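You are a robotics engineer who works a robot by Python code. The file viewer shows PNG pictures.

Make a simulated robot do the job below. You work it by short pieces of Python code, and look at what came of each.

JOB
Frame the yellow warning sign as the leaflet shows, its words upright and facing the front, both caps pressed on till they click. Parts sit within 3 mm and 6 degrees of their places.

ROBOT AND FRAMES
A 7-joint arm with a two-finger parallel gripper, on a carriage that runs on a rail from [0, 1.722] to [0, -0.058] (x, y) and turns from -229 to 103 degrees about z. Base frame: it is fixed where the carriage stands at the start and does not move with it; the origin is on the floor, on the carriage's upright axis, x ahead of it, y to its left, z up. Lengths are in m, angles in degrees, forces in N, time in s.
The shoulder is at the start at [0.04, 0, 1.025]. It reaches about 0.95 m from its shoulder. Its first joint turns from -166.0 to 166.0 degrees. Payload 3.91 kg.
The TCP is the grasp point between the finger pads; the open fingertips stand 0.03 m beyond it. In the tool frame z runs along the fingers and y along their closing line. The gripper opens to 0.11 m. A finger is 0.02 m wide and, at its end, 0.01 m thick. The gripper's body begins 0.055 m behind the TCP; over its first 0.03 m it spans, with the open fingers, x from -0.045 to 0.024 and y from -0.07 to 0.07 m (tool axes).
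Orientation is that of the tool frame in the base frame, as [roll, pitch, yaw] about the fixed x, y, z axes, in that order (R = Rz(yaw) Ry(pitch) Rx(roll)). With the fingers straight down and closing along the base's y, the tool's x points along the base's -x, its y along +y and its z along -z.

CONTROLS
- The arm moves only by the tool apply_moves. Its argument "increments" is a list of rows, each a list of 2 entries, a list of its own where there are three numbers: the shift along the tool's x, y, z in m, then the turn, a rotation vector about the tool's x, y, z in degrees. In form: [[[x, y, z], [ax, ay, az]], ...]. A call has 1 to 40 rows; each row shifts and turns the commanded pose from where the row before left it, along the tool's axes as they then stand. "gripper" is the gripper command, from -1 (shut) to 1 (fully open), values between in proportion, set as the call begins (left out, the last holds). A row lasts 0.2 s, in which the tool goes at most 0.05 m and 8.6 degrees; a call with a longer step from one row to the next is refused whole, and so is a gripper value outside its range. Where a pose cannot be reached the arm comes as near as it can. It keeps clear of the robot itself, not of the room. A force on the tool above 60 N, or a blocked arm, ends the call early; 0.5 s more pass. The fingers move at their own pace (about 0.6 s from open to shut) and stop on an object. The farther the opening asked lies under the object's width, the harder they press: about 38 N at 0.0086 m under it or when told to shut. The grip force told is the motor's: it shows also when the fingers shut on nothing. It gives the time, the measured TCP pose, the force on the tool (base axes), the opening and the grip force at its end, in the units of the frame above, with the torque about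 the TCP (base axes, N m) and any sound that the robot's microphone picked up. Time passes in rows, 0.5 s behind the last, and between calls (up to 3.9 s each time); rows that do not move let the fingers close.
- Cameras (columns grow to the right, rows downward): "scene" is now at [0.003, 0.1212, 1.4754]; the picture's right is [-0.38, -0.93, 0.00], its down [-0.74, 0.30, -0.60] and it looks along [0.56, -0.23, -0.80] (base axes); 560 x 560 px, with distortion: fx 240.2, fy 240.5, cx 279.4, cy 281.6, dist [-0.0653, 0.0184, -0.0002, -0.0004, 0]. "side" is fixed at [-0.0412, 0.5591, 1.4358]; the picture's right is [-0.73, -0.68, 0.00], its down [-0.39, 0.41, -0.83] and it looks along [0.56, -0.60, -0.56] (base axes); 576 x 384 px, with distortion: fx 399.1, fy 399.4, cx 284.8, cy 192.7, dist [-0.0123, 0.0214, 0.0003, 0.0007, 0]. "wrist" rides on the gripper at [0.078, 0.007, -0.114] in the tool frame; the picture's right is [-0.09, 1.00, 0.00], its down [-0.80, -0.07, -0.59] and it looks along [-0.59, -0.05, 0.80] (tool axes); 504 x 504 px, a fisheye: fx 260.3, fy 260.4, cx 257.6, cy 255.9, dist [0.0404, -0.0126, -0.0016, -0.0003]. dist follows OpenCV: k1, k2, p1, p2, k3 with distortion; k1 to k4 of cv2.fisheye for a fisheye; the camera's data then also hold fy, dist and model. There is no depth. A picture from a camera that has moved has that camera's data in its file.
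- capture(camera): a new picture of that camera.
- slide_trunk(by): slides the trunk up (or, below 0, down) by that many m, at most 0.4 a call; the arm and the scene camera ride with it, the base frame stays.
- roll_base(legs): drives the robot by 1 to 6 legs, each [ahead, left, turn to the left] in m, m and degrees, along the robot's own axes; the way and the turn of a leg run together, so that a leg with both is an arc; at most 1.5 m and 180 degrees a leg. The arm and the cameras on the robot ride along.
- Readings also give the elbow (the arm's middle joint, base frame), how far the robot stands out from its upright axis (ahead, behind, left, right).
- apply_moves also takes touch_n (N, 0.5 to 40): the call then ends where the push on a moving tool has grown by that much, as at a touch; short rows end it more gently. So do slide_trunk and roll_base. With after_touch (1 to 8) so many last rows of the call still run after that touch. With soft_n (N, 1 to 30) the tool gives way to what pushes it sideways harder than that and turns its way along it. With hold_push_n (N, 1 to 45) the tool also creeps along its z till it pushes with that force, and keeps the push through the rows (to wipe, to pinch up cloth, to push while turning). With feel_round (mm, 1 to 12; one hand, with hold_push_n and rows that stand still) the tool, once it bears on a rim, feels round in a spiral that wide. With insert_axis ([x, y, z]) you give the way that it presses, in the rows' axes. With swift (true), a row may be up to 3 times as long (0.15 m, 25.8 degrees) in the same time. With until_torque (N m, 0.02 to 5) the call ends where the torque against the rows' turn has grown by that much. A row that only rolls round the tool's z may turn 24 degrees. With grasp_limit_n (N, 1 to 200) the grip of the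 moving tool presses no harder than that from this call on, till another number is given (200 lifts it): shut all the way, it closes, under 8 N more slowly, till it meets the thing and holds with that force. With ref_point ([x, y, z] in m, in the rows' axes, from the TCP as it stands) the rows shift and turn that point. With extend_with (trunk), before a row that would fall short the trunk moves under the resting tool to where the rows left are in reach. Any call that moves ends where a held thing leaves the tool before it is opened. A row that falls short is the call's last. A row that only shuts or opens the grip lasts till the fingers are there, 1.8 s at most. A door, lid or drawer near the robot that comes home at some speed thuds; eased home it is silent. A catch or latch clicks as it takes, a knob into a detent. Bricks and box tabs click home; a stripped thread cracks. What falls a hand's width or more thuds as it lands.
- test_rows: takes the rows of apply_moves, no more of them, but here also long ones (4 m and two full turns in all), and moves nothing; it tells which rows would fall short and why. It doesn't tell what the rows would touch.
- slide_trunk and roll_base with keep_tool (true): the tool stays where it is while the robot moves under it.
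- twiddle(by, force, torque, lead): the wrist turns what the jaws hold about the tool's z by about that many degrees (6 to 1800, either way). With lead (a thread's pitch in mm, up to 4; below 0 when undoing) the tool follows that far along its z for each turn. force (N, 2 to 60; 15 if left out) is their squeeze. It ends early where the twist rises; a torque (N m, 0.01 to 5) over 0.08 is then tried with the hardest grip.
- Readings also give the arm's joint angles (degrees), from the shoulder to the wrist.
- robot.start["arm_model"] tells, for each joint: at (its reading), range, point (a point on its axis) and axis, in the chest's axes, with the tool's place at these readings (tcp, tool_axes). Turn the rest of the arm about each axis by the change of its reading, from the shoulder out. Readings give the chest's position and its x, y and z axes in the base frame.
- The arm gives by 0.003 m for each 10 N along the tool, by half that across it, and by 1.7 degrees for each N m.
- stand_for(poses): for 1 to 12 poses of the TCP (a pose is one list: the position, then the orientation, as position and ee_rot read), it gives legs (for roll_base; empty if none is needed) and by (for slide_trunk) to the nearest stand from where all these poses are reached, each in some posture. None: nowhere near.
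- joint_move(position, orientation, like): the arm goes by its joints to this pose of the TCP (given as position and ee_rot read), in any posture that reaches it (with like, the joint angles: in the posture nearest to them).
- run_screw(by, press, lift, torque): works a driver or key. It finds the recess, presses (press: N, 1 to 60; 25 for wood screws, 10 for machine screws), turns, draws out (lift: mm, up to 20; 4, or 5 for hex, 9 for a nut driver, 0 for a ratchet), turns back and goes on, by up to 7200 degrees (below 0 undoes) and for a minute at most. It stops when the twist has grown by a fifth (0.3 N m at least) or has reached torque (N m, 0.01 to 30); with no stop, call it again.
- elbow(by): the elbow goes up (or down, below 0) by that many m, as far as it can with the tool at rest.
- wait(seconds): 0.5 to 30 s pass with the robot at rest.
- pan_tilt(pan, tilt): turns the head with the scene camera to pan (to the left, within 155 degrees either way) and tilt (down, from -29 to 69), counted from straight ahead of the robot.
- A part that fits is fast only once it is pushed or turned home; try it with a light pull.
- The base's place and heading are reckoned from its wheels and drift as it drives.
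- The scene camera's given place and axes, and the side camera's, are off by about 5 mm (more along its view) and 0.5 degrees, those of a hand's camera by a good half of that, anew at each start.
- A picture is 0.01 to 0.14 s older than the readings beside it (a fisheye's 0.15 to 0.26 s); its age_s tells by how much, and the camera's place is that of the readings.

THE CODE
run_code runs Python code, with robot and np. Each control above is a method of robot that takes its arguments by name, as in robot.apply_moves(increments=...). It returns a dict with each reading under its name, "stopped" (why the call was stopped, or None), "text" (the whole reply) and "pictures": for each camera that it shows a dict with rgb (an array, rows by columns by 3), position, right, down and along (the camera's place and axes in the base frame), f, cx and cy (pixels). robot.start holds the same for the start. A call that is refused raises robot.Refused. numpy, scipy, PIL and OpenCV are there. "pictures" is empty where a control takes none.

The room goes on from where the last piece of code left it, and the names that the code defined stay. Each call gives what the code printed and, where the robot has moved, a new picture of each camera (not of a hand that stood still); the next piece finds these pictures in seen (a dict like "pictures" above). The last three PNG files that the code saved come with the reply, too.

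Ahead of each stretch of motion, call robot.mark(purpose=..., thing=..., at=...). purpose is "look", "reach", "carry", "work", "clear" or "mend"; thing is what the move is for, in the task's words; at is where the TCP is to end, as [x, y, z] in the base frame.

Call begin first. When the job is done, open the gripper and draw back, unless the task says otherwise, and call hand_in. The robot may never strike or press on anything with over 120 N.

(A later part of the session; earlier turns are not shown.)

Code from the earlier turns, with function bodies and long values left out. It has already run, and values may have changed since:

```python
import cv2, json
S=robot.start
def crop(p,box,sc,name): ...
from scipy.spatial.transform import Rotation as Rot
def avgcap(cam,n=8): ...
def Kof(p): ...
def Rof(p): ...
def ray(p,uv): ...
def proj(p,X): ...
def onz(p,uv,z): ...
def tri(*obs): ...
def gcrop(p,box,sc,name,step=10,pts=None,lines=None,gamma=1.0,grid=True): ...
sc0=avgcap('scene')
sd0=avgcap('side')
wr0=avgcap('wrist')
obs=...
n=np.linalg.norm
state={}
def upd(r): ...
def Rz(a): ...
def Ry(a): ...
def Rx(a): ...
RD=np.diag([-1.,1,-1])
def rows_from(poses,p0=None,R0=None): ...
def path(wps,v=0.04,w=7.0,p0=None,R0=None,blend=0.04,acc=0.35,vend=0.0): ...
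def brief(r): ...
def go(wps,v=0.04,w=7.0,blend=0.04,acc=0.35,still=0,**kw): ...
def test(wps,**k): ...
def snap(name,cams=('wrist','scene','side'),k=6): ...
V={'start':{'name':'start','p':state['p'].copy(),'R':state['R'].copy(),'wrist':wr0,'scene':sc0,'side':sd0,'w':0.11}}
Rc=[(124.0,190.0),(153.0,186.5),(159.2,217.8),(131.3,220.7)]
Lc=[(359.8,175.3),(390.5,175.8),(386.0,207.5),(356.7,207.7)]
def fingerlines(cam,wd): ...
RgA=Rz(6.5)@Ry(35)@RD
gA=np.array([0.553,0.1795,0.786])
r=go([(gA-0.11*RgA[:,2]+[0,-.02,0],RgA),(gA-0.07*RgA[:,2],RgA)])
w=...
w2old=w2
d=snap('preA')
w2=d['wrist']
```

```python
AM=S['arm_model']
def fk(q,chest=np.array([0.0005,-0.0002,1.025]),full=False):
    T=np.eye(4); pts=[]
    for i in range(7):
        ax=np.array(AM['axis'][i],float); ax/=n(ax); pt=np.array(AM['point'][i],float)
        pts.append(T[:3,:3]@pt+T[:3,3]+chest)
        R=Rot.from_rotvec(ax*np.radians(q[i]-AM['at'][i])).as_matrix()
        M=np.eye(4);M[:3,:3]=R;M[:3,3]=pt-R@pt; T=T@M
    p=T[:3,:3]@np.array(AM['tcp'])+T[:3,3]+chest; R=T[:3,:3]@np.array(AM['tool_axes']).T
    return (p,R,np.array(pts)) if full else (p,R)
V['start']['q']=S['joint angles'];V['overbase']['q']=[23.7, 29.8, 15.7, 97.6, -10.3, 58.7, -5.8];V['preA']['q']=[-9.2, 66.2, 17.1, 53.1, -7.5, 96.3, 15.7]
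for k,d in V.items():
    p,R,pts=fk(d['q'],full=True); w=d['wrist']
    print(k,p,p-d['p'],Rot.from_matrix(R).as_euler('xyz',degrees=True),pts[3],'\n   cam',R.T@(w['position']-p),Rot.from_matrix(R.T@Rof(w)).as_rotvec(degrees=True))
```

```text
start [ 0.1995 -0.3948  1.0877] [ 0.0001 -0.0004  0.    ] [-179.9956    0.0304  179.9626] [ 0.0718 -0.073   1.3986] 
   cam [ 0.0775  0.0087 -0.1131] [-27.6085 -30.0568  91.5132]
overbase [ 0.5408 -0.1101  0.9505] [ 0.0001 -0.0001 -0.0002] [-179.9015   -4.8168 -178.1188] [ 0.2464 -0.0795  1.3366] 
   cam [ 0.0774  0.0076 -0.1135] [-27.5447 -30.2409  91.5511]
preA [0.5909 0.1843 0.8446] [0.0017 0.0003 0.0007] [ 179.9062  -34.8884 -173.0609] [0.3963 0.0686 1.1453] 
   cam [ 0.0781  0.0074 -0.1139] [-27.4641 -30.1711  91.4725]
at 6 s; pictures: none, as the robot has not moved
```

```python
from scipy.optimize import least_squares
CP=np.array([0.0777,0.0075,-0.1136]); CR=Rot.from_rotvec([-27.54,-30.16,91.5],degrees=True).as_matrix()
def fuse(p,R,q,w=None,chest=np.array([0.0005,-0.0002,1.025])):
    pf,Rf=fk(q,chest); Ps=[p,pf,pf];Rs=[R,Rf,Rf]
    if w is not None:
        Rc_=Rof(w)@CR.T; Rs.append(Rc_)
    Rm=Rot.from_matrix(np.array(Rs)).mean().as_matrix()
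    if w is not None: Ps.append(w['position']-Rm@CP)
    return np.mean(Ps,0),Rm
for k,d in V.items(): d['p'],d['R']=fuse(d['p'],d['R'],d['q'],d['wrist'])
def upd(r):
    p=np.array(r['position'],float); R=Rot.from_euler('xyz',r['ee_rot'],degrees=True).as_matrix(); state['r']=r
    state['p'],state['R']=fuse(p,R,r['joint angles'],None,np.array(r['chest position']))
    return r
def snap(name,cams=('wrist','scene','side'),k=6):
    r=state['r']; d={'name':name,'w':r['gripper_width'],'q':r['joint angles'],'r':r}
    robot.capture(camera='wrist')
    for c in cams: d[c]=avgcap(c,k)
    d['p'],d['R']=fuse(np.array(r['position'],float),Rot.from_euler('xyz',r['ee_rot'],degrees=True).as_matrix(),r['joint angles'],d['wrist'],np.array(r['chest position']))
    state['p'],state['R']=d['p'].copy(),d['R'].copy()
    print('fused',d['p'],Rot.from_matrix(d['R']).as_euler('xyz',degrees=True),'cam',d['R'].T@(d['wrist']['position']-d['p'])-CP)
    V[name]=d; return d
state['p'],state['R']=V['preA']['p'].copy(),V['preA']['R'].copy()
def mkcam(base,pos,R):
    c=dict(base); c['position']=np.array(pos); c['right'],c['down'],c['along']=R[:,0],R[:,1],R[:,2]; return c
# observations: (camera key, point name, uv, sigma)
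OB=[]
for k,(a_,b_) in obs.items():
    if k in('pA_tip','pB_tip'): continue
    s=0.3 if k[:3] in('hol','cap','sig') else 0.6
    OB+= [('scene',k,a_,s),('side',k,b_,s)]
OB+=[('start','cap1',(266.75,255.0),.7),('start','cap2',(228.75,258.2),.7)]
OB+=[('overbase',k,uv,.4) for k,uv in zip(['R--','R-+','R++','R+-','L--','L-+','L++','L+-'],Rc+Lc)]
OB+=[('overbase','holeR',(141.7,203.7),.4),('overbase','holeL',(373.3,191.5),.4),('overbase','pA_near',(478.3,112.8),.6),('overbase','pA_far',(461.3,248.3),.6),('overbase','pA_nearR',(467.8,111.5),.7),('overbase','pA_nearL',(487.5,114.5),.7),
     ('overbase','cap1',(47.3,131.5),.6),('overbase','cap2',(14.3,145.7),.6),('overbase','railN',(83.3,216.9),.6)]
OB+=[('preA',k,uv,.4) for k,uv in {'L--':(76.8,186.0),'L-+':(109.0,183.2),'L++':(105.6,228.8),'L+-':(73.4,227.3),'holeL':(90.4,206.0),'pA_nearR':(237.0,81.2),'pA_nearL':(277.8,78.4),'pA_near':(257.4,79.7),
  'pB_nearR':(377.3,53.4),'pB_nearL':(410.3,61.6),'pB_near':(394.5,57.6),'pB_far':(406.8,260.1)}.items()]
OB+=[('preA','Lb-+',(130.6,191.4),.6),('preA','Lb++',(127.5,230.3),.8),('preA','screwL',(136,210),1.0)]
OB+=[('side',k,uv,.4) for k,uv in {'L++':(243.0,223.2),'L+-':(254.0,216.0),'L--':(264.9,222.5),'L-+':(254.0,229.6),'Lb-+':(254.4,241.7)}.items()]
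FO=[(0.0768,1,1,(323.0,203.8)),(0.0768,1,-1,(322.2,230.5)),(0.0768,-1,1,(198.3,214.3)),(0.0768,-1,-1,(203.3,239.0)),(0.11,1,1,(348.2,202.8)),(0.11,1,-1,(346.3,228.5)),(0.11,-1,1,(173.8,217.0)),(0.11,-1,-1,(180.3,240.5))]
EXTRA=[]
def BA(verbose=True):
    global CAM,PT,PAR,camT
    wv=sorted({o[0] for o in OB}-{'scene','side'})
    isbase=lambda k:k in('holeL','holeR') or (k[0] in 'LR' and k[-1] in '+-')
    free=sorted({o[1] for o in OB if not isbase(o[1])})
    def nominal(c): return sc0 if c=='scene' else sd0 if c=='side' else V[c]['wrist']
    x0={'wm':np.zeros(6),'scene':np.zeros(6),'side':np.zeros(6),'base':np.array([0.565,-0.115,0.79,0,0.28,0.04]),'fin':np.array([0.01,0,0.03])}
    for v in wv: x0['v'+v]=np.zeros(6)
    for k in free: x0['p'+k]=tri(*[(nominal(o[0]),o[2]) for o in OB if o[1]==k])[0]
    keys=list(x0); sz=np.cumsum([0]+[len(x0[k]) for k in keys])
    un=lambda x:{k:x[sz[i]:sz[i+1]] for i,k in enumerate(keys)}
    def build(X):
        cp=CP+X['wm'][:3]; cr=Rot.from_rotvec(X['wm'][3:]).as_matrix()@CR
        C={'tool':mkcam(wr0,cp,cr)}
        for c in('scene','side'):
            b=nominal(c); C[c]=mkcam(b,b['position']+X[c][:3],Rot.from_rotvec(X[c][3:]).as_matrix()@Rof(b))
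        for v in wv:
            R=Rot.from_rotvec(X['v'+v][3:]).as_matrix()@V[v]['R']; C[v]=mkcam(V[v]['wrist'],V[v]['p']+X['v'+v][:3]+R@cp,R@cr)
        Pn={k:X['p'+k] for k in free}; b=X['base']; B=Rz(np.degrees(b[3]))
        for s,nm in((1,'L'),(-1,'R')):
            h=b[:3]+B@[0,s*b[4]/2,0]; Pn['hole'+nm]=h
            for sx,a in((1,'+'),(-1,'-')):
                for sy,c in((1,'+'),(-1,'-')):
                    Pn[nm+a+c]=h+B@[sx*b[5]/2,sy*b[5]/2,0]; Pn[nm+'b'+a+c]=Pn[nm+a+c]-[0,0,b[5]]
        return C,Pn
    def res(x,det=False):
        X=un(x);C,Pn=build(X);r=[];D=[]
        for c in ['scene','side']+wv:
            oo=[o for o in OB if o[0]==c]
            e=np.atleast_2d(proj(C[c],[Pn[o[1]] for o in oo]))-np.array([o[2] for o in oo])
            r.append((e/np.array([o[3] for o in oo])[:,None]).ravel()); D+=[(c,o[1],ee) for o,ee in zip(oo,e)]
        f=X['fin']; e=proj(C['tool'],[[sx*f[0],sy*(w/2+f[1]),f[2]] for w,sy,sx,uv in FO])-np.array([o[3] for o in FO]); r.append(e.ravel()/.7); D+=[('fin','',ee) for ee in e]
        r+=[(f-[.01,0,.03])/[.001,.0007,.001],X['wm']/([.003]*3+[.0055]*3),X['scene']/([.005]*3+[.009]*3),X['side']/([.005]*3+[.009]*3),[(X['base'][5]-.04)/.0003]]
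        for v in wv: r.append(X['v'+v]/([.0004]*3+[.0013]*3))
        for k in free:
            if k[:2] in('pA','pB') or k[:4]=='rail': r.append([(Pn[k][2]-X['base'][2])/.0007])
        for fn in EXTRA: r.append(fn(X,Pn))
        return D if det else np.concatenate(r)
    sol=least_squares(res,np.concatenate([x0[k] for k in keys]),x_scale=0.001,loss='soft_l1',f_scale=1.5)
    PAR=un(sol.x); CAM,PT=build(PAR); camT=CAM['tool']; sd=un(np.sqrt(np.diag(np.linalg.inv(sol.jac.T@sol.jac))))
    if verbose:
        print('cost',sol.cost,len(sol.fun))
        for k in keys: print(k,PAR[k],'+-',sd[k])
        print([(a,b,np.round(e,1).tolist()) for a,b,e in res(sol.x,True) if n(e)>0.9])
BA()
print(onz(CAM['preA'],[(271,288),(268.6,240),(257.4,79.7)],PAR['base'][2]))
```

```text
cost 46.56479772172776 212
wm [ 0.0038 -0.0028 -0.0061 -0.0013  0.0038 -0.0009] +- [0.0012 0.0005 0.0018 0.0024 0.0034 0.0023]
scene [-0.0058 -0.0023 -0.0006 -0.0083 -0.0002  0.0038] +- [0.0037 0.0039 0.0033 0.0037 0.0049 0.0034]
side [-0.0013 -0.0028  0.002   0.0014  0.0039 -0.0023] +- [0.0034 0.0024 0.0042 0.0029 0.0042 0.003 ]
base [ 0.5599 -0.1168  0.7909  0.0038  0.2812  0.0401] +- [0.001  0.0007 0.002  0.0027 0.0007 0.0002]
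fin [0.0096 0.0021 0.0295] +- [0.0002 0.0006 0.001 ]
voverbase [-0.0011  0.0002 -0.0005  0.0007  0.0014  0.0005] +- [0.0009 0.0004 0.0005 0.0013 0.0017 0.0012]
vpreA [ 0.0006 -0.0001  0.0003 -0.0004 -0.0003  0.0001] +- [0.0007 0.0004 0.0004 0.0013 0.0013 0.0012]
vstart [ 0.0001 -0.      0.0001 -0.0002 -0.0007 -0.0001] +- [0.0004 0.0004 0.0004 0.0013 0.0014 0.0013]
pcap1 [ 0.4407 -0.3989  0.768 ] +- [0.0016 0.0014 0.0022]
pcap2 [ 0.4408 -0.4798  0.7679] +- [0.0017 0.0017 0.0023]
ppA_far [0.6414 0.1924 0.7909] +- [0.0019 0.0014 0.0021]
ppA_near [0.4438 0.1718 0.7907] +- [0.001  0.0006 0.002 ]
ppA_nearL [0.4422 0.1896 0.7912] +- [0.001  0.0007 0.002 ]
ppA_nearR [0.4454 0.1538 0.7906] +- [0.001  0.0006 0.002 ]
ppB_far [0.5948 0.3027 0.7904] +- [0.001  0.0009 0.0022]
ppB_near [0.3943 0.3058 0.7906] +- [0.0013 0.001  0.0021]
ppB_nearL [0.3945 0.3241 0.7908] +- [0.0013 0.001  0.0021]
ppB_nearR [0.3946 0.2868 0.791 ] +- [0.0012 0.0009 0.0021]
prailF [ 0.7883 -0.2678  0.7908] +- [0.0032 0.003  0.0021]
prailN [ 0.5677 -0.3538  0.7907] +- [0.0017 0.0018 0.0021]
pscrewL [0.559  0.0553 0.7566] +- [0.0012 0.0013 0.0028]
psignTL [ 0.6055 -0.4085  0.9315] +- [0.0038 0.0043 0.0035]
psignTR [ 0.5772 -0.6601  0.9325] +- [0.0052 0.008  0.0046]
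[('scene', 'pB_far', [-0.1, -1.0]), ('side', 'pA_far', [-0.7, -0.7]), ('side', 'pB_far', [-1.5, -1.1]), ('side', 'pB_nearR', [1.1, -0.0]), ('overbase', 'pA_far', [-0.3, -1.3]), ('overbase', 'pA_nearR', [1.0, -0.2]), ('preA', 'L++', [-0.2, -1.0])]
[[0.6217 0.1909 0.7909]
 [0.585  0.1872 0.7909]
 [0.444  0.1718 0.7909]]
at 6 s; pictures: none, as the robot has not moved
```

```python
Z=[[0,0,0],[0,0,0]]
RgA=Rz(6.1)@Ry(35)@RD
gA=np.array([0.5484,0.183,0.786])
robot.mark(purpose='reach',thing='first post',at=gA.tolist())
r=go([(gA,RgA)],v=0.025)
if r['stopped'] is None and n(r['contact_force'])<5:
    r=upd(robot.apply_moves(increments=[Z],gripper=-1)); brief(r)
d=snap('gripA')
gcrop(d['wrist'],(150,0,380,310),3.6,'a.png',step=20)
```

```text
rows 6
clock: 7.7
position: [0.5489, 0.1835, 0.7849]
ee_rot: [179.7, -35.3, -174.0]
contact_force: [-0.4, 0.4, 0.5]
moment: [-0.01, 0.02, -0.03]
gripper_width: 0.0768
gripper_force: 0.0
joint angles: [-7.5, 65.5, 18.3, 66.5, -7.9, 84.3, 17.9]
elbow: [0.3935, 0.0609, 1.1487]
joints allow a turn about the tool's z of: [180.0, -220.0]
trunk travel left (down, up): [-0.47, 0.12]
robot x, y, heading: [0.001, 0.0022, -0.2]
stands out: [0.731, 0.209, 1.932, 0.268]
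chest position: [0.0002, 0.0003, 1.0258]
chest axes: [[1.0, 0.0, -0.0001], [0.0, 1.0, 0.0], [0.0001, 0.0, 1.0]]
head pan, tilt: [-22.2, 53.1]
err [ 0.0006  0.0006 -0.0009] [ 0.2724  0.3536 -0.3035]
clock: 8.2
position: [0.549, 0.1834, 0.7851]
ee_rot: [179.7, -35.3, -174.0]
contact_force: [-0.6, 1.8, -0.2]
mean force: [-0.2, 0.34, 0.09]
moment: [0.01, 0.06, -0.06]
gripper_width: 0.0399
gripper_force: 38.1
joint angles: [-7.5, 65.4, 18.2, 66.5, -8.0, 84.3, 17.9]
elbow: [0.3935, 0.0609, 1.1487]
joints allow a turn about the tool's z of: [180.0, -220.0]
trunk travel left (down, up): [-0.47, 0.12]
robot x, y, heading: [0.001, 0.0022, -0.2]
stands out: [0.731, 0.209, 1.932, 0.268]
chest position: [0.0002, 0.0003, 1.0258]
chest axes: [[1.0, 0.0, 0.0], [0.0, 1.0, 0.0], [0.0, 0.0, 1.0]]
head pan, tilt: [-22.2, 53.1]
fused [0.5496 0.183  0.7858] [ 179.7314  -35.2376 -174.0457] cam [ 0.0001  0.0002 -0.0008]
at 8 s; pictures: scene, wrist, side, a.png
```

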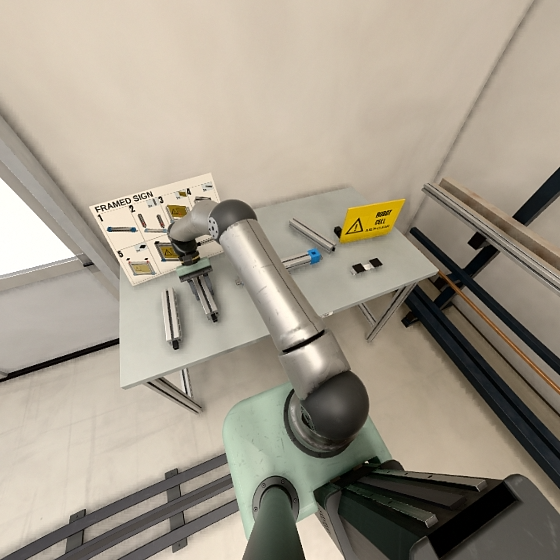

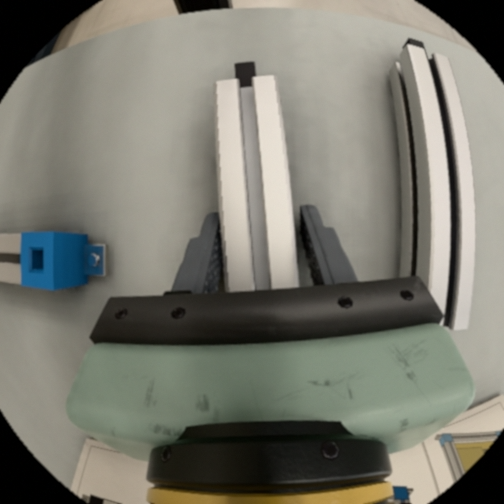

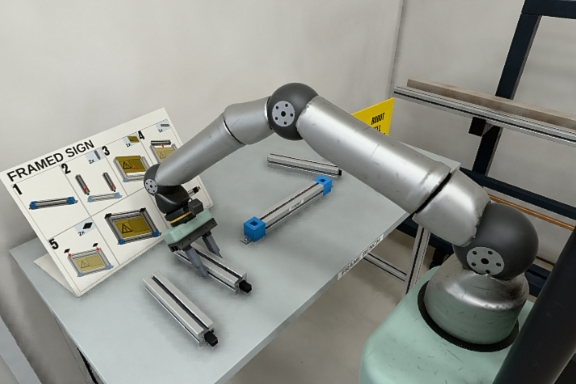

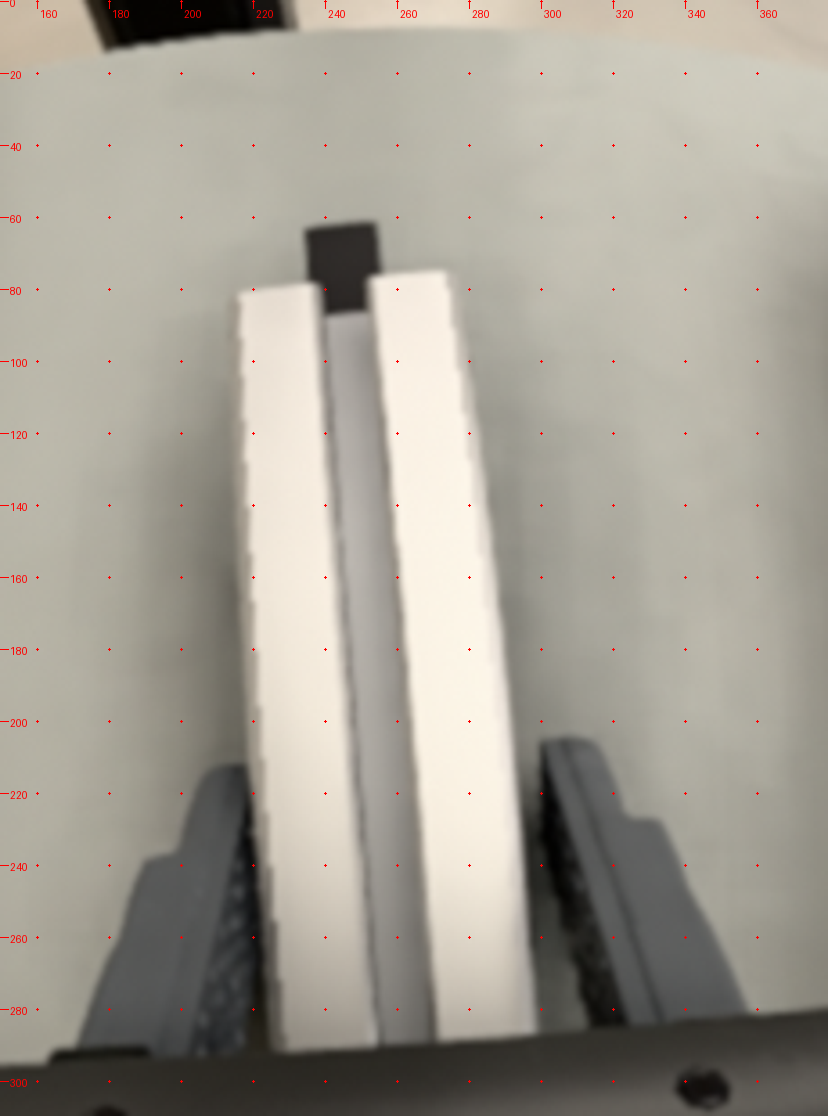

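```python
w3=V['gripA']['wrist']
gcrop(w3,(10,220,120,300),10,'a.png')
gcrop(w3,(205,50,285,100),12,'b.png')
gcrop(w3,(380,25,490,345),3.5,'c.png')
print(proj(camT,[[.0096,.02+.0021,.0295],[.0096,.02,.0295]]))
```

```text
[[294.8397 205.9309]
 [291.5477 206.1422]]
at 8 s; pictures: a.png, b.png, c.png
```

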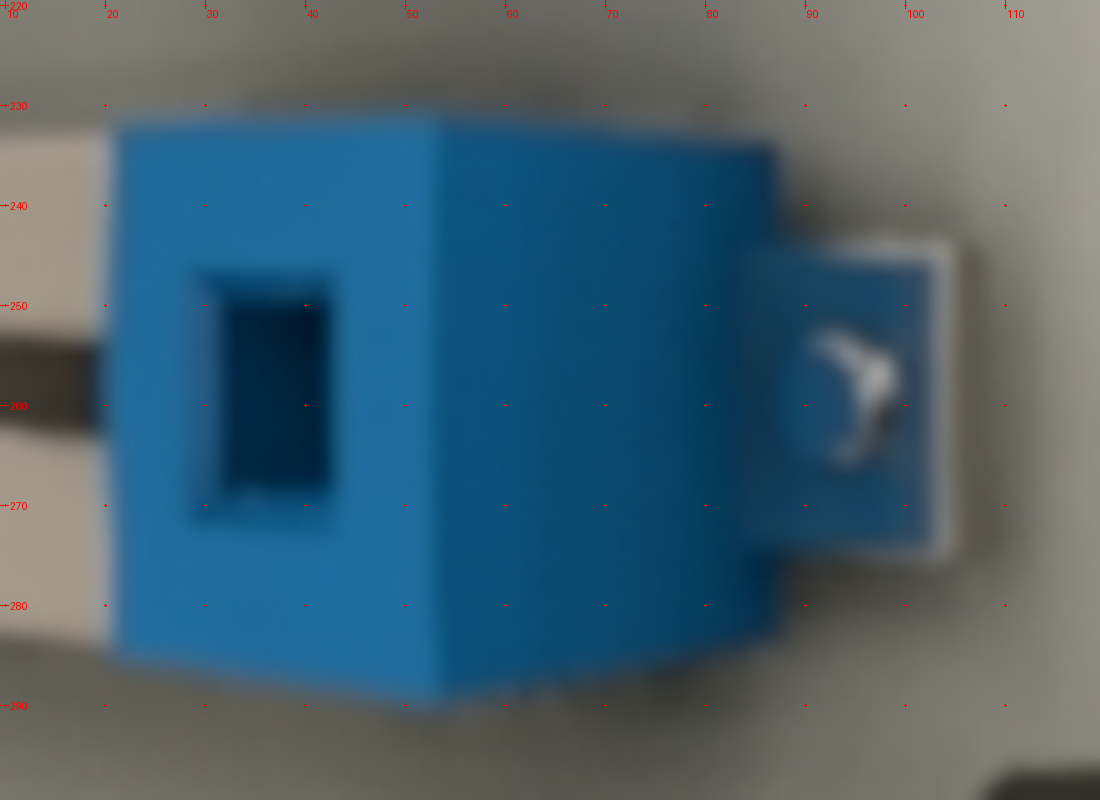

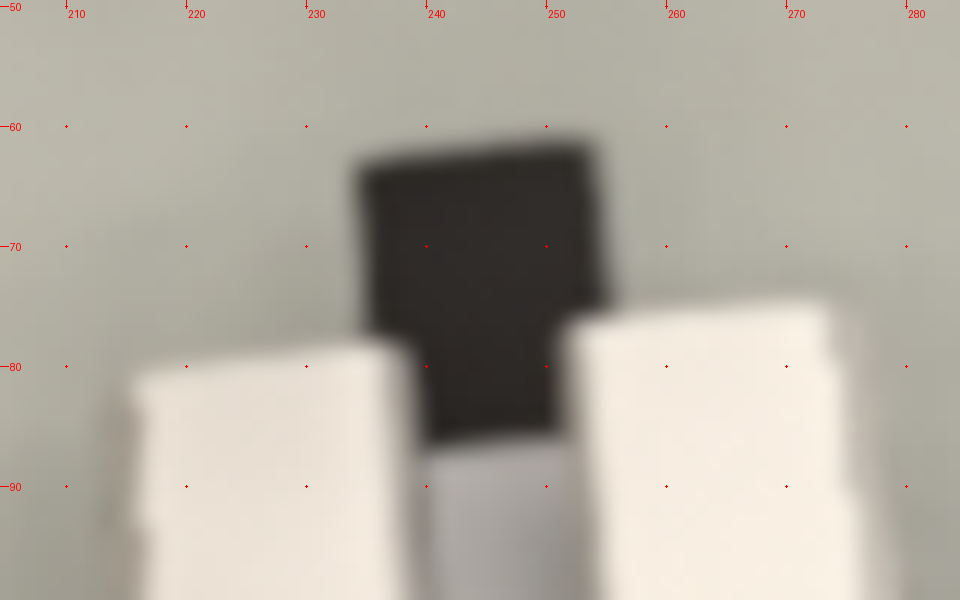

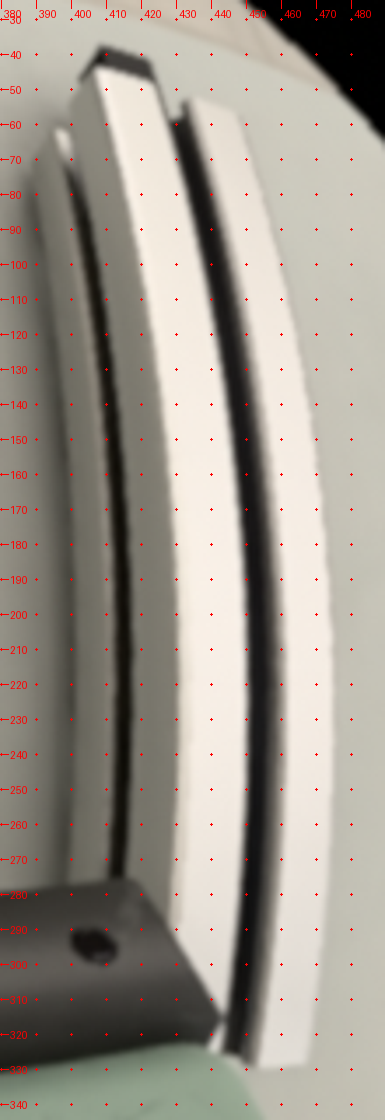

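```python
print(w3['age_s'],seen['wrist']['age_s'])
d=snap('gripA'); w3b=d['wrist']; print(w3b['age_s'],w3b['position'],w3['position'])
gcrop(w3b,(150,0,380,310),3.6,'a.png',step=20,gamma=.7)
gcrop(d['side'],(150,190,270,300),9,'b.png',gamma=.7)
```

```text
0.231 0.231
fused [0.5496 0.183  0.7858] [ 179.7314  -35.2376 -174.0457] cam [ 0.0001  0.0002 -0.0008]
0.231 [0.5514 0.1903 0.9242] [0.5514 0.1903 0.9242]
at 8 s; pictures: a.png, b.png
```

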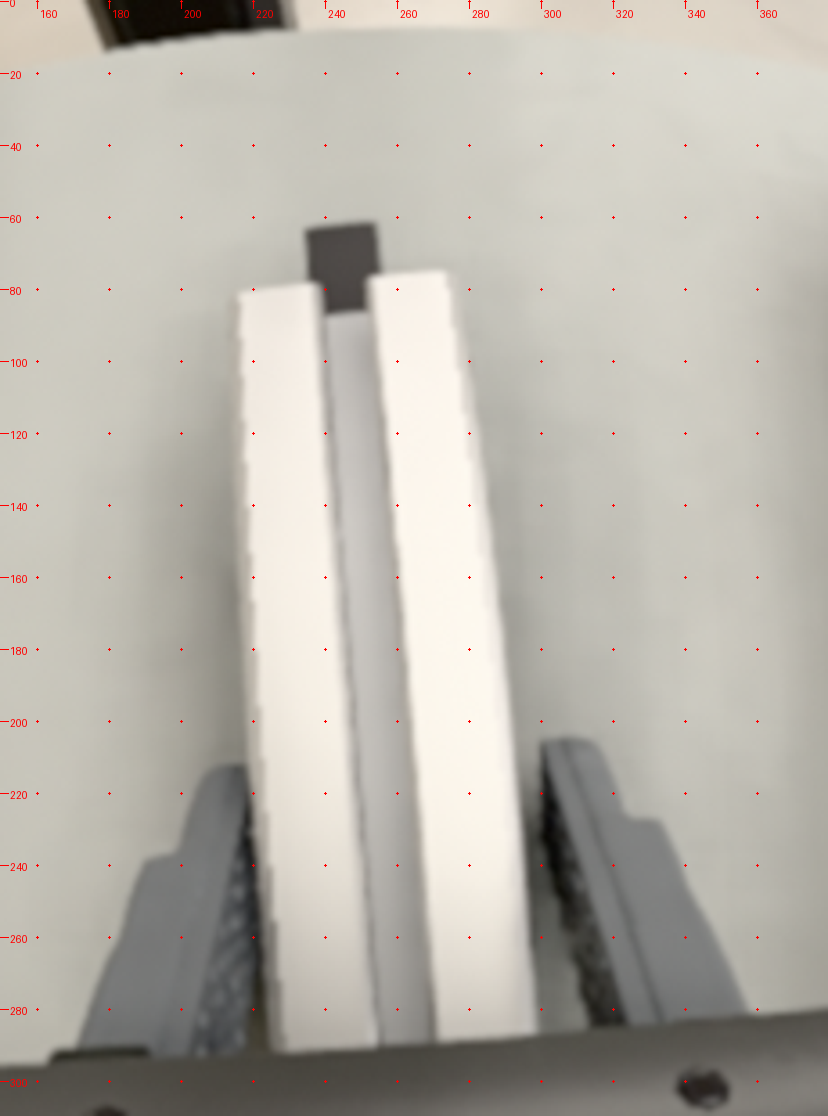

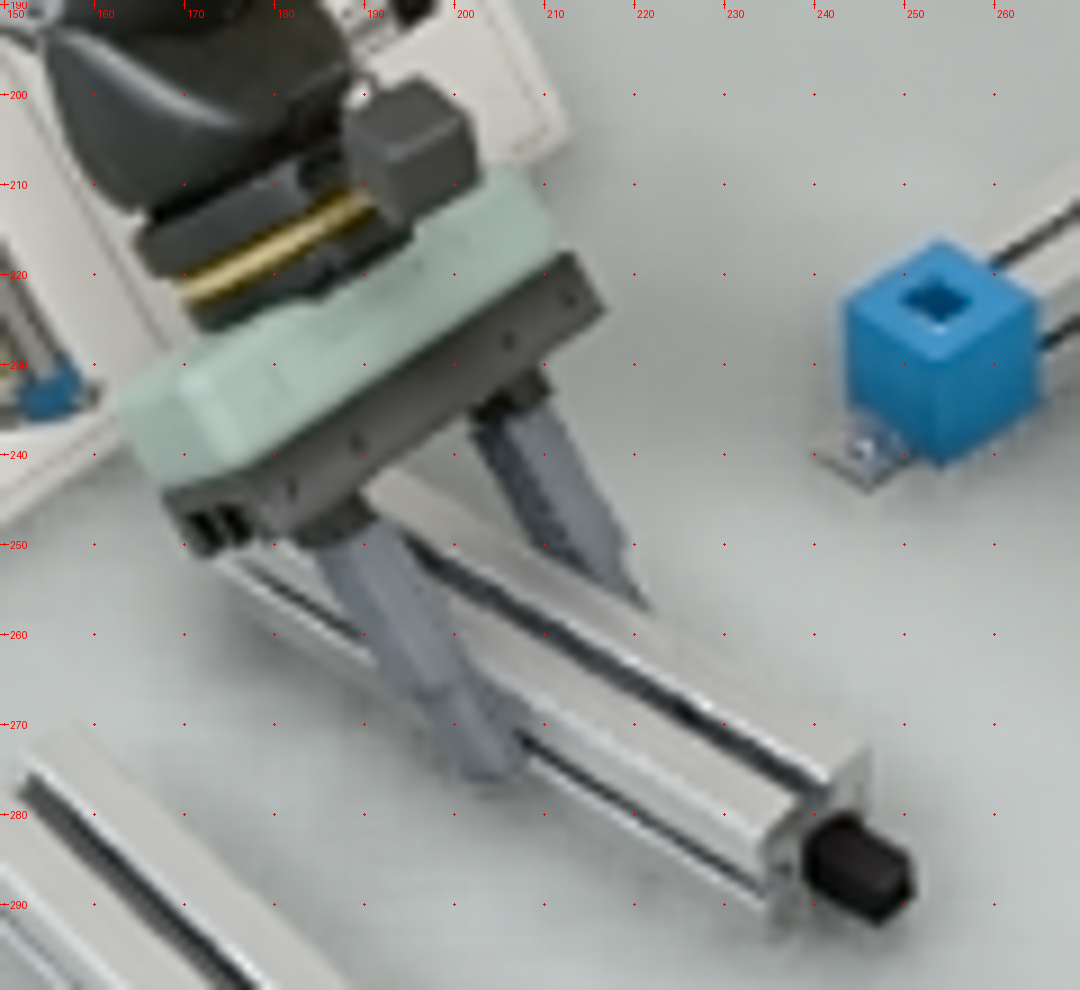

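```python
OB+=[('gripA',k,uv,.4) for k,uv in {'L--':(20.6,232.0),'L-+':(53.5,230.9),'L++':(53.5,290.3),'L+-':(20.5,285.0),'holeL':(35.7,259.5),'Lb-+':(87.4,233.6),'Lb++':(87.6,283.6),
 'pA_near':(245.0,76.8),'pB_near':(428.0,50.5),'pB_far':(446.5,327.5)}.items()]
BA()
zt=PAR['base'][2]
print(onz(CAM['gripA'],[(233.9,63.0),(253.9,60.9)],zt-0.02+0.008),onz(CAM['preA'],[(249.5,68.8),(263.4,67.6)],zt-0.02+0.008))
print(onz(CAM['gripA'],[(28.6,246.5),(43,246.3),(43,273),(28.3,272)],zt))
print(onz(CAM['gripA'],[(262.5,290),(245,76.8),(238.8,77.6),(251.3,75.8)],zt), tri((CAM['gripA'],(245.5,86.3)),(CAM['preA'],(257.5,86.0))))
# post frame: origin at the shoulder's centre, z up along the post when standing
def postframe(near,yaw):
    R=Rz(yaw)@Ry(90); return np.array([near[0],near[1],zt-0.02]),R
po,pR=postframe(PT['pA_near'],6.05)
g=V['gripA']; oT=g['R'].T@(po-g['p']); RT=g['R'].T@pR
print(oT,RT)
```

```text
cost 65.54282952333278 238
wm [ 0.0028 -0.0034 -0.0037 -0.0047  0.0021 -0.0018] +- [0.001  0.0005 0.0015 0.0023 0.0028 0.0022]
scene [-0.003  -0.0042 -0.0039 -0.0062 -0.0013  0.0037] +- [0.0034 0.0041 0.0035 0.0039 0.0048 0.0035]
side [-0.0001 -0.0071  0.0008  0.0049  0.0018 -0.0015] +- [0.0033 0.0027 0.004  0.003  0.0041 0.0029]
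base [ 0.5612 -0.1162  0.7908  0.0024  0.2792  0.0399] +- [0.0008 0.0006 0.0017 0.0026 0.0008 0.0002]
fin [0.0095 0.0014 0.0294] +- [0.0002 0.0005 0.001 ]
vgripA [-0.0003  0.0007 -0.0011  0.0021  0.0001 -0.0006] +- [0.0004 0.0006 0.0008 0.0019 0.0012 0.0011]
voverbase [-0.0006  0.0001 -0.0002  0.0005  0.0013  0.0001] +- [0.0006 0.0004 0.0004 0.0013 0.0016 0.0012]
vpreA [ 0.0021 -0.0009  0.0023 -0.002  -0.0004  0.0009] +- [0.0005 0.0006 0.0008 0.0019 0.0013 0.0012]
vstart [ 0.0001 -0.      0.0001 -0.0001 -0.0008 -0.    ] +- [0.0004 0.0004 0.0004 0.0013 0.0014 0.0013]
pcap1 [ 0.4427 -0.3976  0.7662] +- [0.0014 0.0014 0.002 ]
pcap2 [ 0.4429 -0.4784  0.7658] +- [0.0016 0.0016 0.0021]
ppA_far [0.6428 0.1916 0.7909] +- [0.0018 0.0014 0.0019]
ppA_near [0.4457 0.1709 0.7906] +- [0.0008 0.0006 0.0018]
ppA_nearL [0.4441 0.1887 0.7911] +- [0.0009 0.0007 0.0018]
ppA_nearR [0.4473 0.153  0.7905] +- [0.0008 0.0007 0.0018]
ppB_far [0.5956 0.3017 0.7899] +- [0.0009 0.001  0.002 ]
ppB_near [0.3966 0.3046 0.7906] +- [0.0011 0.001  0.0018]
ppB_nearL [0.3965 0.3227 0.7908] +- [0.0011 0.0011 0.0018]
ppB_nearR [0.3966 0.2855 0.7909] +- [0.0011 0.001  0.0018]
prailF [ 0.7885 -0.2664  0.7908] +- [0.0032 0.003  0.0019]
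prailN [ 0.5686 -0.3513  0.7906] +- [0.0016 0.0018 0.0019]
pscrewL [0.5605 0.0551 0.7567] +- [0.0011 0.0013 0.0026]
psignTL [ 0.6061 -0.4069  0.9302] +- [0.0038 0.0042 0.0034]
psignTR [ 0.5785 -0.6582  0.9301] +- [0.0052 0.0081 0.0046]
[('side', 'pB_far', [-1.3, -0.7]), ('side', 'pB_nearR', [1.1, -0.0]), ('overbase', 'pA_far', [-0.4, -1.2]), ('overbase', 'pA_nearR', [1.0, -0.3]), ('preA', 'L++', [-0.4, -0.9]), ('start', 'cap1', [0.0, 1.0])]
[[0.4236 0.1613 0.7788]
 [0.4222 0.1749 0.7788]] [[0.4234 0.1618 0.7788]
 [0.4218 0.1749 0.7788]]
[[0.5517 0.0148 0.7908]
 [0.5514 0.0323 0.7908]
 [0.57   0.0323 0.7908]
 [0.5703 0.0143 0.7908]]
[[0.5717 0.1846 0.7908]
 [0.4458 0.1709 0.7908]
 [0.4463 0.1672 0.7908]
 [0.4451 0.1747 0.7908]] (array([0.4485, 0.1708, 0.7844]), [array([ 0.04, -0.18]), array([-0.03,  0.13])])
[ 0.0768 -0.0016  0.0726] [[-0.577   0.0014 -0.8168]
 [-0.0038  1.      0.0044]
 [ 0.8168  0.0057 -0.577 ]]
at 8 s; pictures: none, as the robot has not moved
```

```python
import inspect
LAG={'overbase':np.array([0.34,0.28,-0.14]),'preA':np.array([-0.0228,0.018,-0.033])}
for k in LAG: V[k].setdefault('p_raw',V[k]['p'].copy())
for lag in (0.002,0.003,0.004):
    for k,u in LAG.items(): V[k]['p']=V[k]['p_raw']-lag*u/n(u)
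    BA(False); print(lag,PAR['wm'],PAR['base'],PAR['fin'],PAR['vpreA'],PAR['voverbase'],PAR['vgripA'],PT['pA_near'],sep='\n  ')
```

```text
0.002
  [ 0.0023 -0.0034 -0.0026 -0.005   0.0022 -0.0007]
  [ 0.5606 -0.1173  0.7897  0.0011  0.2798  0.04  ]
  [0.0094 0.0011 0.0296]
  [ 0.0011 -0.0006  0.0012 -0.0017 -0.0004  0.0008]
  [-0.0004  0.0002 -0.0001  0.0006  0.001  -0.    ]
  [-0.0003  0.0003 -0.0007  0.0019  0.0001 -0.0006]
  [0.4452 0.1706 0.7895]
0.003
  [ 0.002  -0.0034 -0.002  -0.0053  0.0023 -0.0001]
  [ 0.5603 -0.1178  0.7892  0.0004  0.28    0.04  ]
  [0.0094 0.0009 0.0297]
  [ 0.0007 -0.0004  0.0008 -0.0015 -0.0004  0.0007]
  [-0.0003  0.0003 -0.0001  0.0007  0.0008 -0.0001]
  [-0.0003  0.0002 -0.0005  0.0018  0.0001 -0.0006]
  [0.445  0.1704 0.7889]
0.004
  [ 0.0017 -0.0035 -0.0013 -0.0057  0.0023  0.0006]
  [ 0.5601 -0.1184  0.7885 -0.0005  0.2803  0.04  ]
  [0.0094 0.0007 0.0298]
  [ 0.0004 -0.0002  0.0004 -0.0012 -0.0004  0.0005]
  [-0.0001  0.0003 -0.0001  0.0007  0.0006 -0.0001]
  [-0.0002  0.0001 -0.0003  0.0016  0.0002 -0.0005]
  [0.4449 0.1703 0.7883]
at 8 s; pictures: none, as the robot has not moved
```

```python
for k,u in LAG.items(): V[k]['p']=V[k]['p_raw']-0.003*u/n(u)
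BA(False); zt=PAR['base'][2]
po,pR=postframe(PT['pA_near'],6.05)
oT=g['R'].T@(po-g['p']); oT[1]=0; ax=g['R'].T@pR[:,2]; ax[1]=0; ax/=n(ax); RT=np.array([np.cross([0,1,0],ax),[0,1,0],ax]).T
print(oT,RT)
def toolfor(o,R=np.eye(3)):
    Rt=R@RT.T; return np.array(o)-Rt@oT,Rt
hov=toolfor(PT['holeR']+[0,0,0.04]); fin=toolfor(PT['holeR']); print(hov)
wp=[(state['p']+[0,-.005,.05],Ry(-4)@state['R']),(np.array([0.548,0.03,0.94]),Rz(2.5)@Ry(35-52)@RD),(hov[0]+[0,0.015,0.03],hov[1]),hov]
ps=path(wp)
for p,R in ps: print(p,p+R@(oT-0.028*ax),p+R@(oT+0.2*ax))
t=robot.test_rows(increments=rows_from(ps)); print(t['text'])
if 'every row' in t['text']:
    robot.mark(purpose='carry',thing='first post',at=fin[0].tolist())
    r=go(wp,still=2)
    d=snap('hovR')
    gcrop(d['wrist'],(185,0,305,110),9,'a.png',pts=proj(mkcam(wr0,d['p']+d['R']@camT['position'],d['R']@Rof(camT)),[PT[k] for k in('holeR','R--','R-+','R++','R+-')]))
    gcrop(d['side'],(280,90,380,210),9,'b.png')
```

```text
[0.0764 0.     0.0744] [[-0.577   0.     -0.8168]
 [ 0.      1.      0.    ]
 [ 0.8168  0.     -0.577 ]]
(array([ 0.5437, -0.2578,  0.9345]), array([[-0.577 ,  0.    ,  0.8168],
       [ 0.    ,  1.    ,  0.    ],
       [-0.8168,  0.    , -0.577 ]]))
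[0.5496 0.1823 0.7926] [0.4171 0.1689 0.7747] [0.6439 0.1919 0.7768]
[0.5496 0.1802 0.8128] [0.4177 0.1668 0.7912] [0.6444 0.1899 0.7997]
[0.5495 0.1713 0.8386] [0.4194 0.1583 0.808 ] [0.645  0.1807 0.832 ]
[0.5493 0.1511 0.8548] [0.4235 0.1393 0.8091] [0.6449 0.1598 0.8594]
[0.5491 0.13   0.8696] [0.4295 0.1197 0.8091] [0.6435 0.1379 0.8857]
[0.5489 0.1089 0.8844] [0.4373 0.1001 0.81  ] [0.6408 0.116  0.9117]
[0.5486 0.0878 0.8993] [0.4467 0.0805 0.812 ] [0.6367 0.0939 0.9374]
[0.5484 0.0667 0.9141] [0.4576 0.061  0.8152] [0.6313 0.0718 0.9626]
[0.5482 0.0453 0.9288] [0.4697 0.0411 0.8197] [0.6247 0.0493 0.9868]
[0.5478 0.0173 0.9393] [0.4818 0.0144 0.8223] [0.6175 0.0204 1.0054]
[ 0.5472 -0.0193  0.9444] [ 0.493  -0.0215  0.8215] [ 0.6102 -0.0169  1.0171]
[ 0.5466 -0.0586  0.948 ] [ 0.5043 -0.0602  0.8204] [ 0.6024 -0.0567  1.0262]
[ 0.546  -0.0978  0.9515] [ 0.5159 -0.099   0.8205] [ 0.5941 -0.0964  1.0347]
[ 0.5454 -0.137   0.955 ] [ 0.5278 -0.1378  0.8218] [ 0.5854 -0.136   1.0424]
[ 0.5448 -0.1762  0.9585] [ 0.5399 -0.1766  0.8242] [ 0.5764 -0.1757  1.0493]
[ 0.5441 -0.2155  0.962 ] [ 0.552  -0.2156  0.8279] [ 0.567  -0.2152  1.0554]
[ 0.5437 -0.2448  0.9572] [ 0.5599 -0.2448  0.8238] [ 0.5608 -0.2448  1.0518]
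[ 0.5437 -0.2548  0.9406] [ 0.5604 -0.2548  0.8072] [ 0.5604 -0.2548  1.0352]
[ 0.5437 -0.2578  0.9345] [ 0.5604 -0.2578  0.8012] [ 0.5604 -0.2578  1.0292]
every row is in reach
rows 21
clock: 12.6
position: [0.5439, -0.2565, 0.9335]
ee_rot: [-179.7, 54.8, -179.7]
contact_force: [-0.6, 0.3, -2.4]
mean force: [0.19, 0.1, -3.09]
moment: [0.02, 0.04, 0.02]
gripper_width: 0.0397
gripper_force: 38.3
joint angles: [81.7, 41.2, 54.7, 122.2, -23.4, -12.2, -23.4]
elbow: [0.1093, -0.2607, 1.2961]
joints allow a turn about the tool's z of: [330.0, -210.0]
trunk travel left (down, up): [-0.47, 0.12]
robot x, y, heading: [0.001, 0.0022, -0.2]
stands out: [0.574, 0.209, 1.932, 0.342]
chest position: [-0.0004, -0.0005, 1.0245]
chest axes: [[1.0, 0.0, -0.0001], [0.0, 1.0, 0.0001], [0.0001, -0.0001, 1.0]]
head pan, tilt: [-22.2, 53.1]
err [-0.0001  0.0008 -0.0008] [-0.1933  0.0065  0.1049]
fused [ 0.5436 -0.2571  0.9336] [-179.6815   54.7339 -179.615 ] cam [ 0.0002 -0.0001  0.0001]
at 13 s; pictures: scene, wrist, side, a.png, b.png
```

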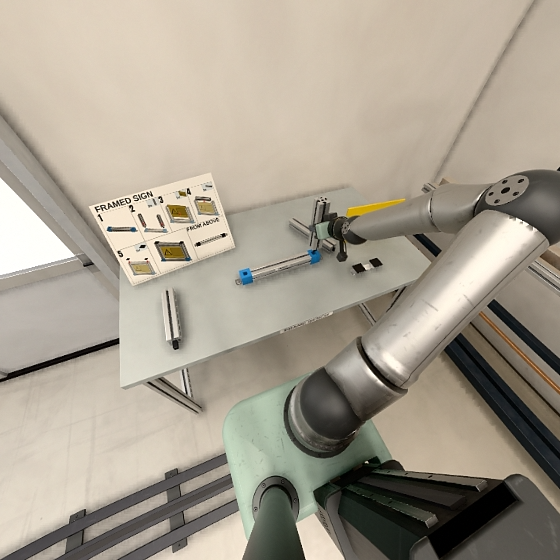

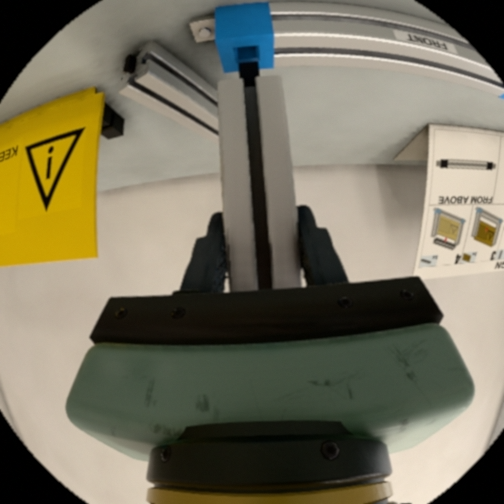

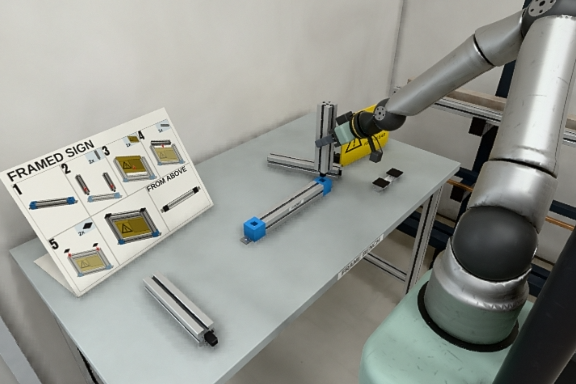

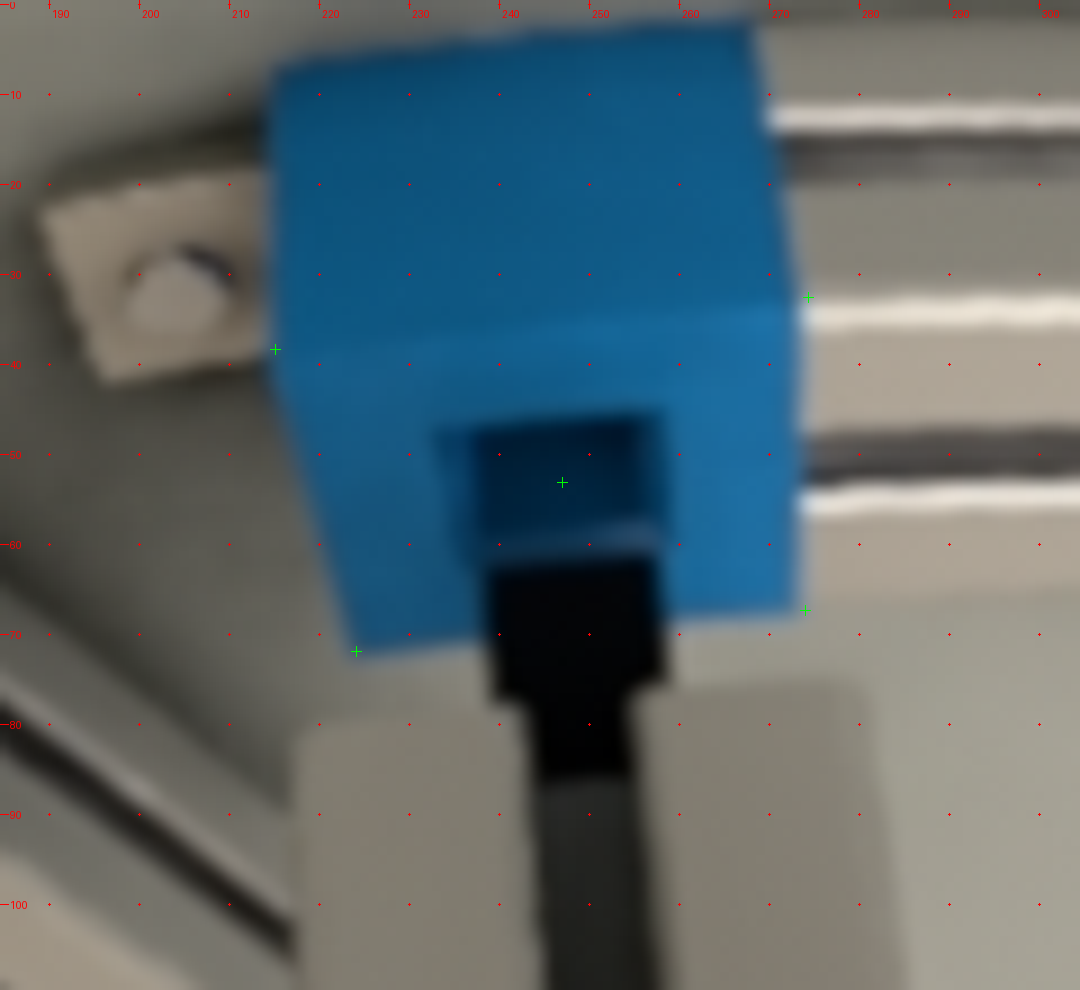

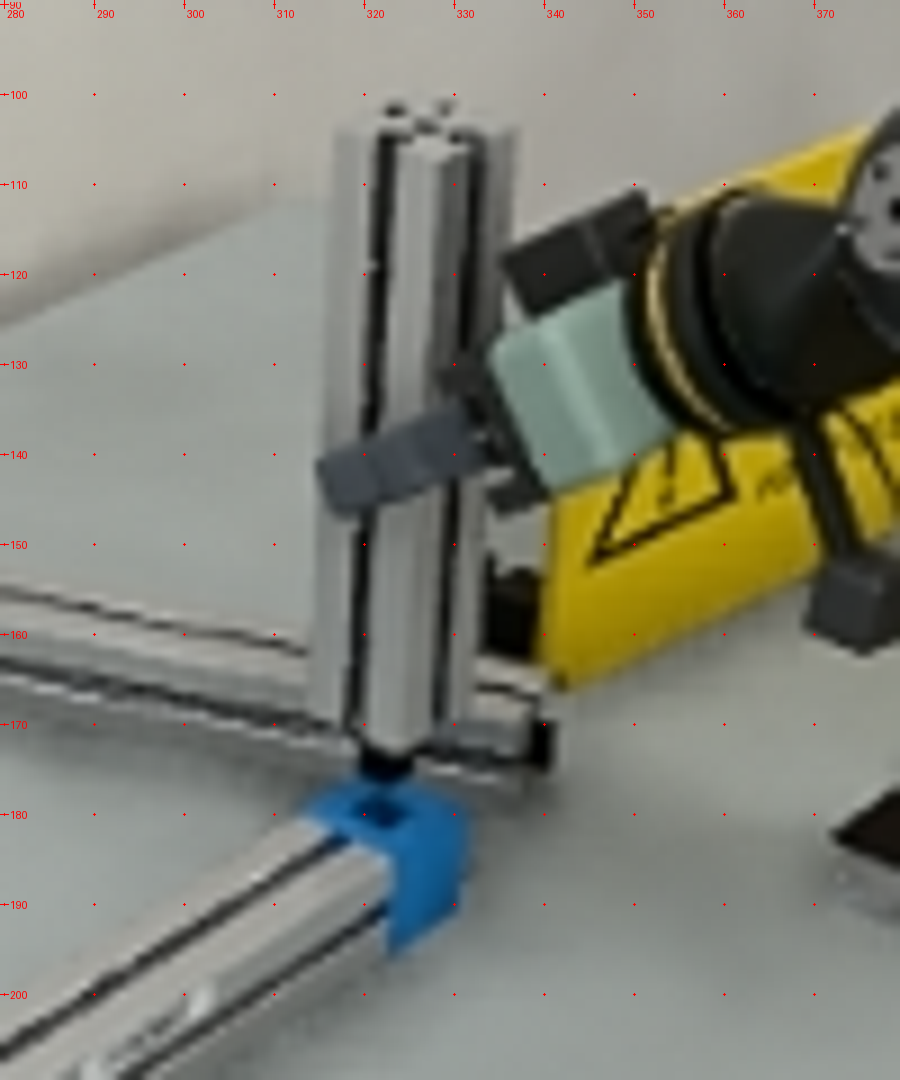

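```python
OB+=[('hovR',k,uv,.4) for k,uv in {'R--':(214.3,38.8),'R-+':(273.8,33.2),'R++':(273.0,67.5),'R+-':(223.6,72.8),'Rb--':(214.2,6.5),'Rb-+':(268.0,1.3)}.items()]
BA(False); zt=PAR['base'][2]; print(PAR['base'],PAR['wm'],PAR['vhovR'])
print(proj(camT,[oT+RT@[-.02,0,0],oT+RT@[-.02,.02,0],oT+RT@[-.02,-.02,0],oT+RT@[-.007,0,-.0225],oT+RT@[-.02,0,.12],oT+RT@[-.02,0,.06]]))
d=V['hovR']; c=CAM['hovR']
def cam2tool(c):
    R=Rof(c)@Rof(camT).T; return c['position']-R@camT['position'],R
p,R=cam2tool(c); print('shoulder',p+R@oT,'axis',R@ax,'hole',PT['holeR'])
def boxlines(cam,o,R,lo,hi,N=8):
    L=[]
    for k in range(3):
        i,j=[m for m in range(3) if m!=k]
        for a in(lo[i],hi[i]):
            for b in(lo[j],hi[j]):
                Q=np.zeros((N,3));Q[:,i]=a;Q[:,j]=b;Q[:,k]=np.linspace(lo[k],hi[k],N); L.append(proj(cam,np.array(o)+Q@R.T))
    return L
gcrop(d['wrist'],(190,30,340,300),4,'a.png',lines=boxlines(camT,oT,RT,[-.02,-.02,0],[-.02,.02,.13])+boxlines(camT,oT,RT,[-.02,-.004,0],[-.02,.004,.13])+boxlines(camT,oT,RT,[-.007,-.007,-.0225],[-.007,.007,0]),gamma=.7,step=20)
gcrop(d['side'],(280,90,380,210),9,'b.png',lines=boxlines(CAM['side'],p+R@oT,R@RT,[-.02,-.02,0],[.02,.02,.2]))
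gcrop(d['wrist'],(85,25,230,150),8,'c.png',gamma=.7)
```

```text
[ 0.5602 -0.118   0.7895 -0.0004  0.2803  0.04  ] [ 0.0021 -0.0034 -0.0025 -0.0055  0.0028  0.001 ] [-0.      0.0001 -0.      0.0004  0.0001  0.    ]
[[248.4172  76.7696]
 [281.0518  74.3528]
 [216.1349  80.7125]
 [247.8652  63.4223]
 [264.0792 275.4345]
 [255.6109 165.1332]]
shoulder [ 0.5602 -0.2572  0.8282] axis [0.0006 0.0028 1.    ] hole [ 0.5602 -0.2582  0.7895]
at 13 s; pictures: a.png, b.png, c.png
```

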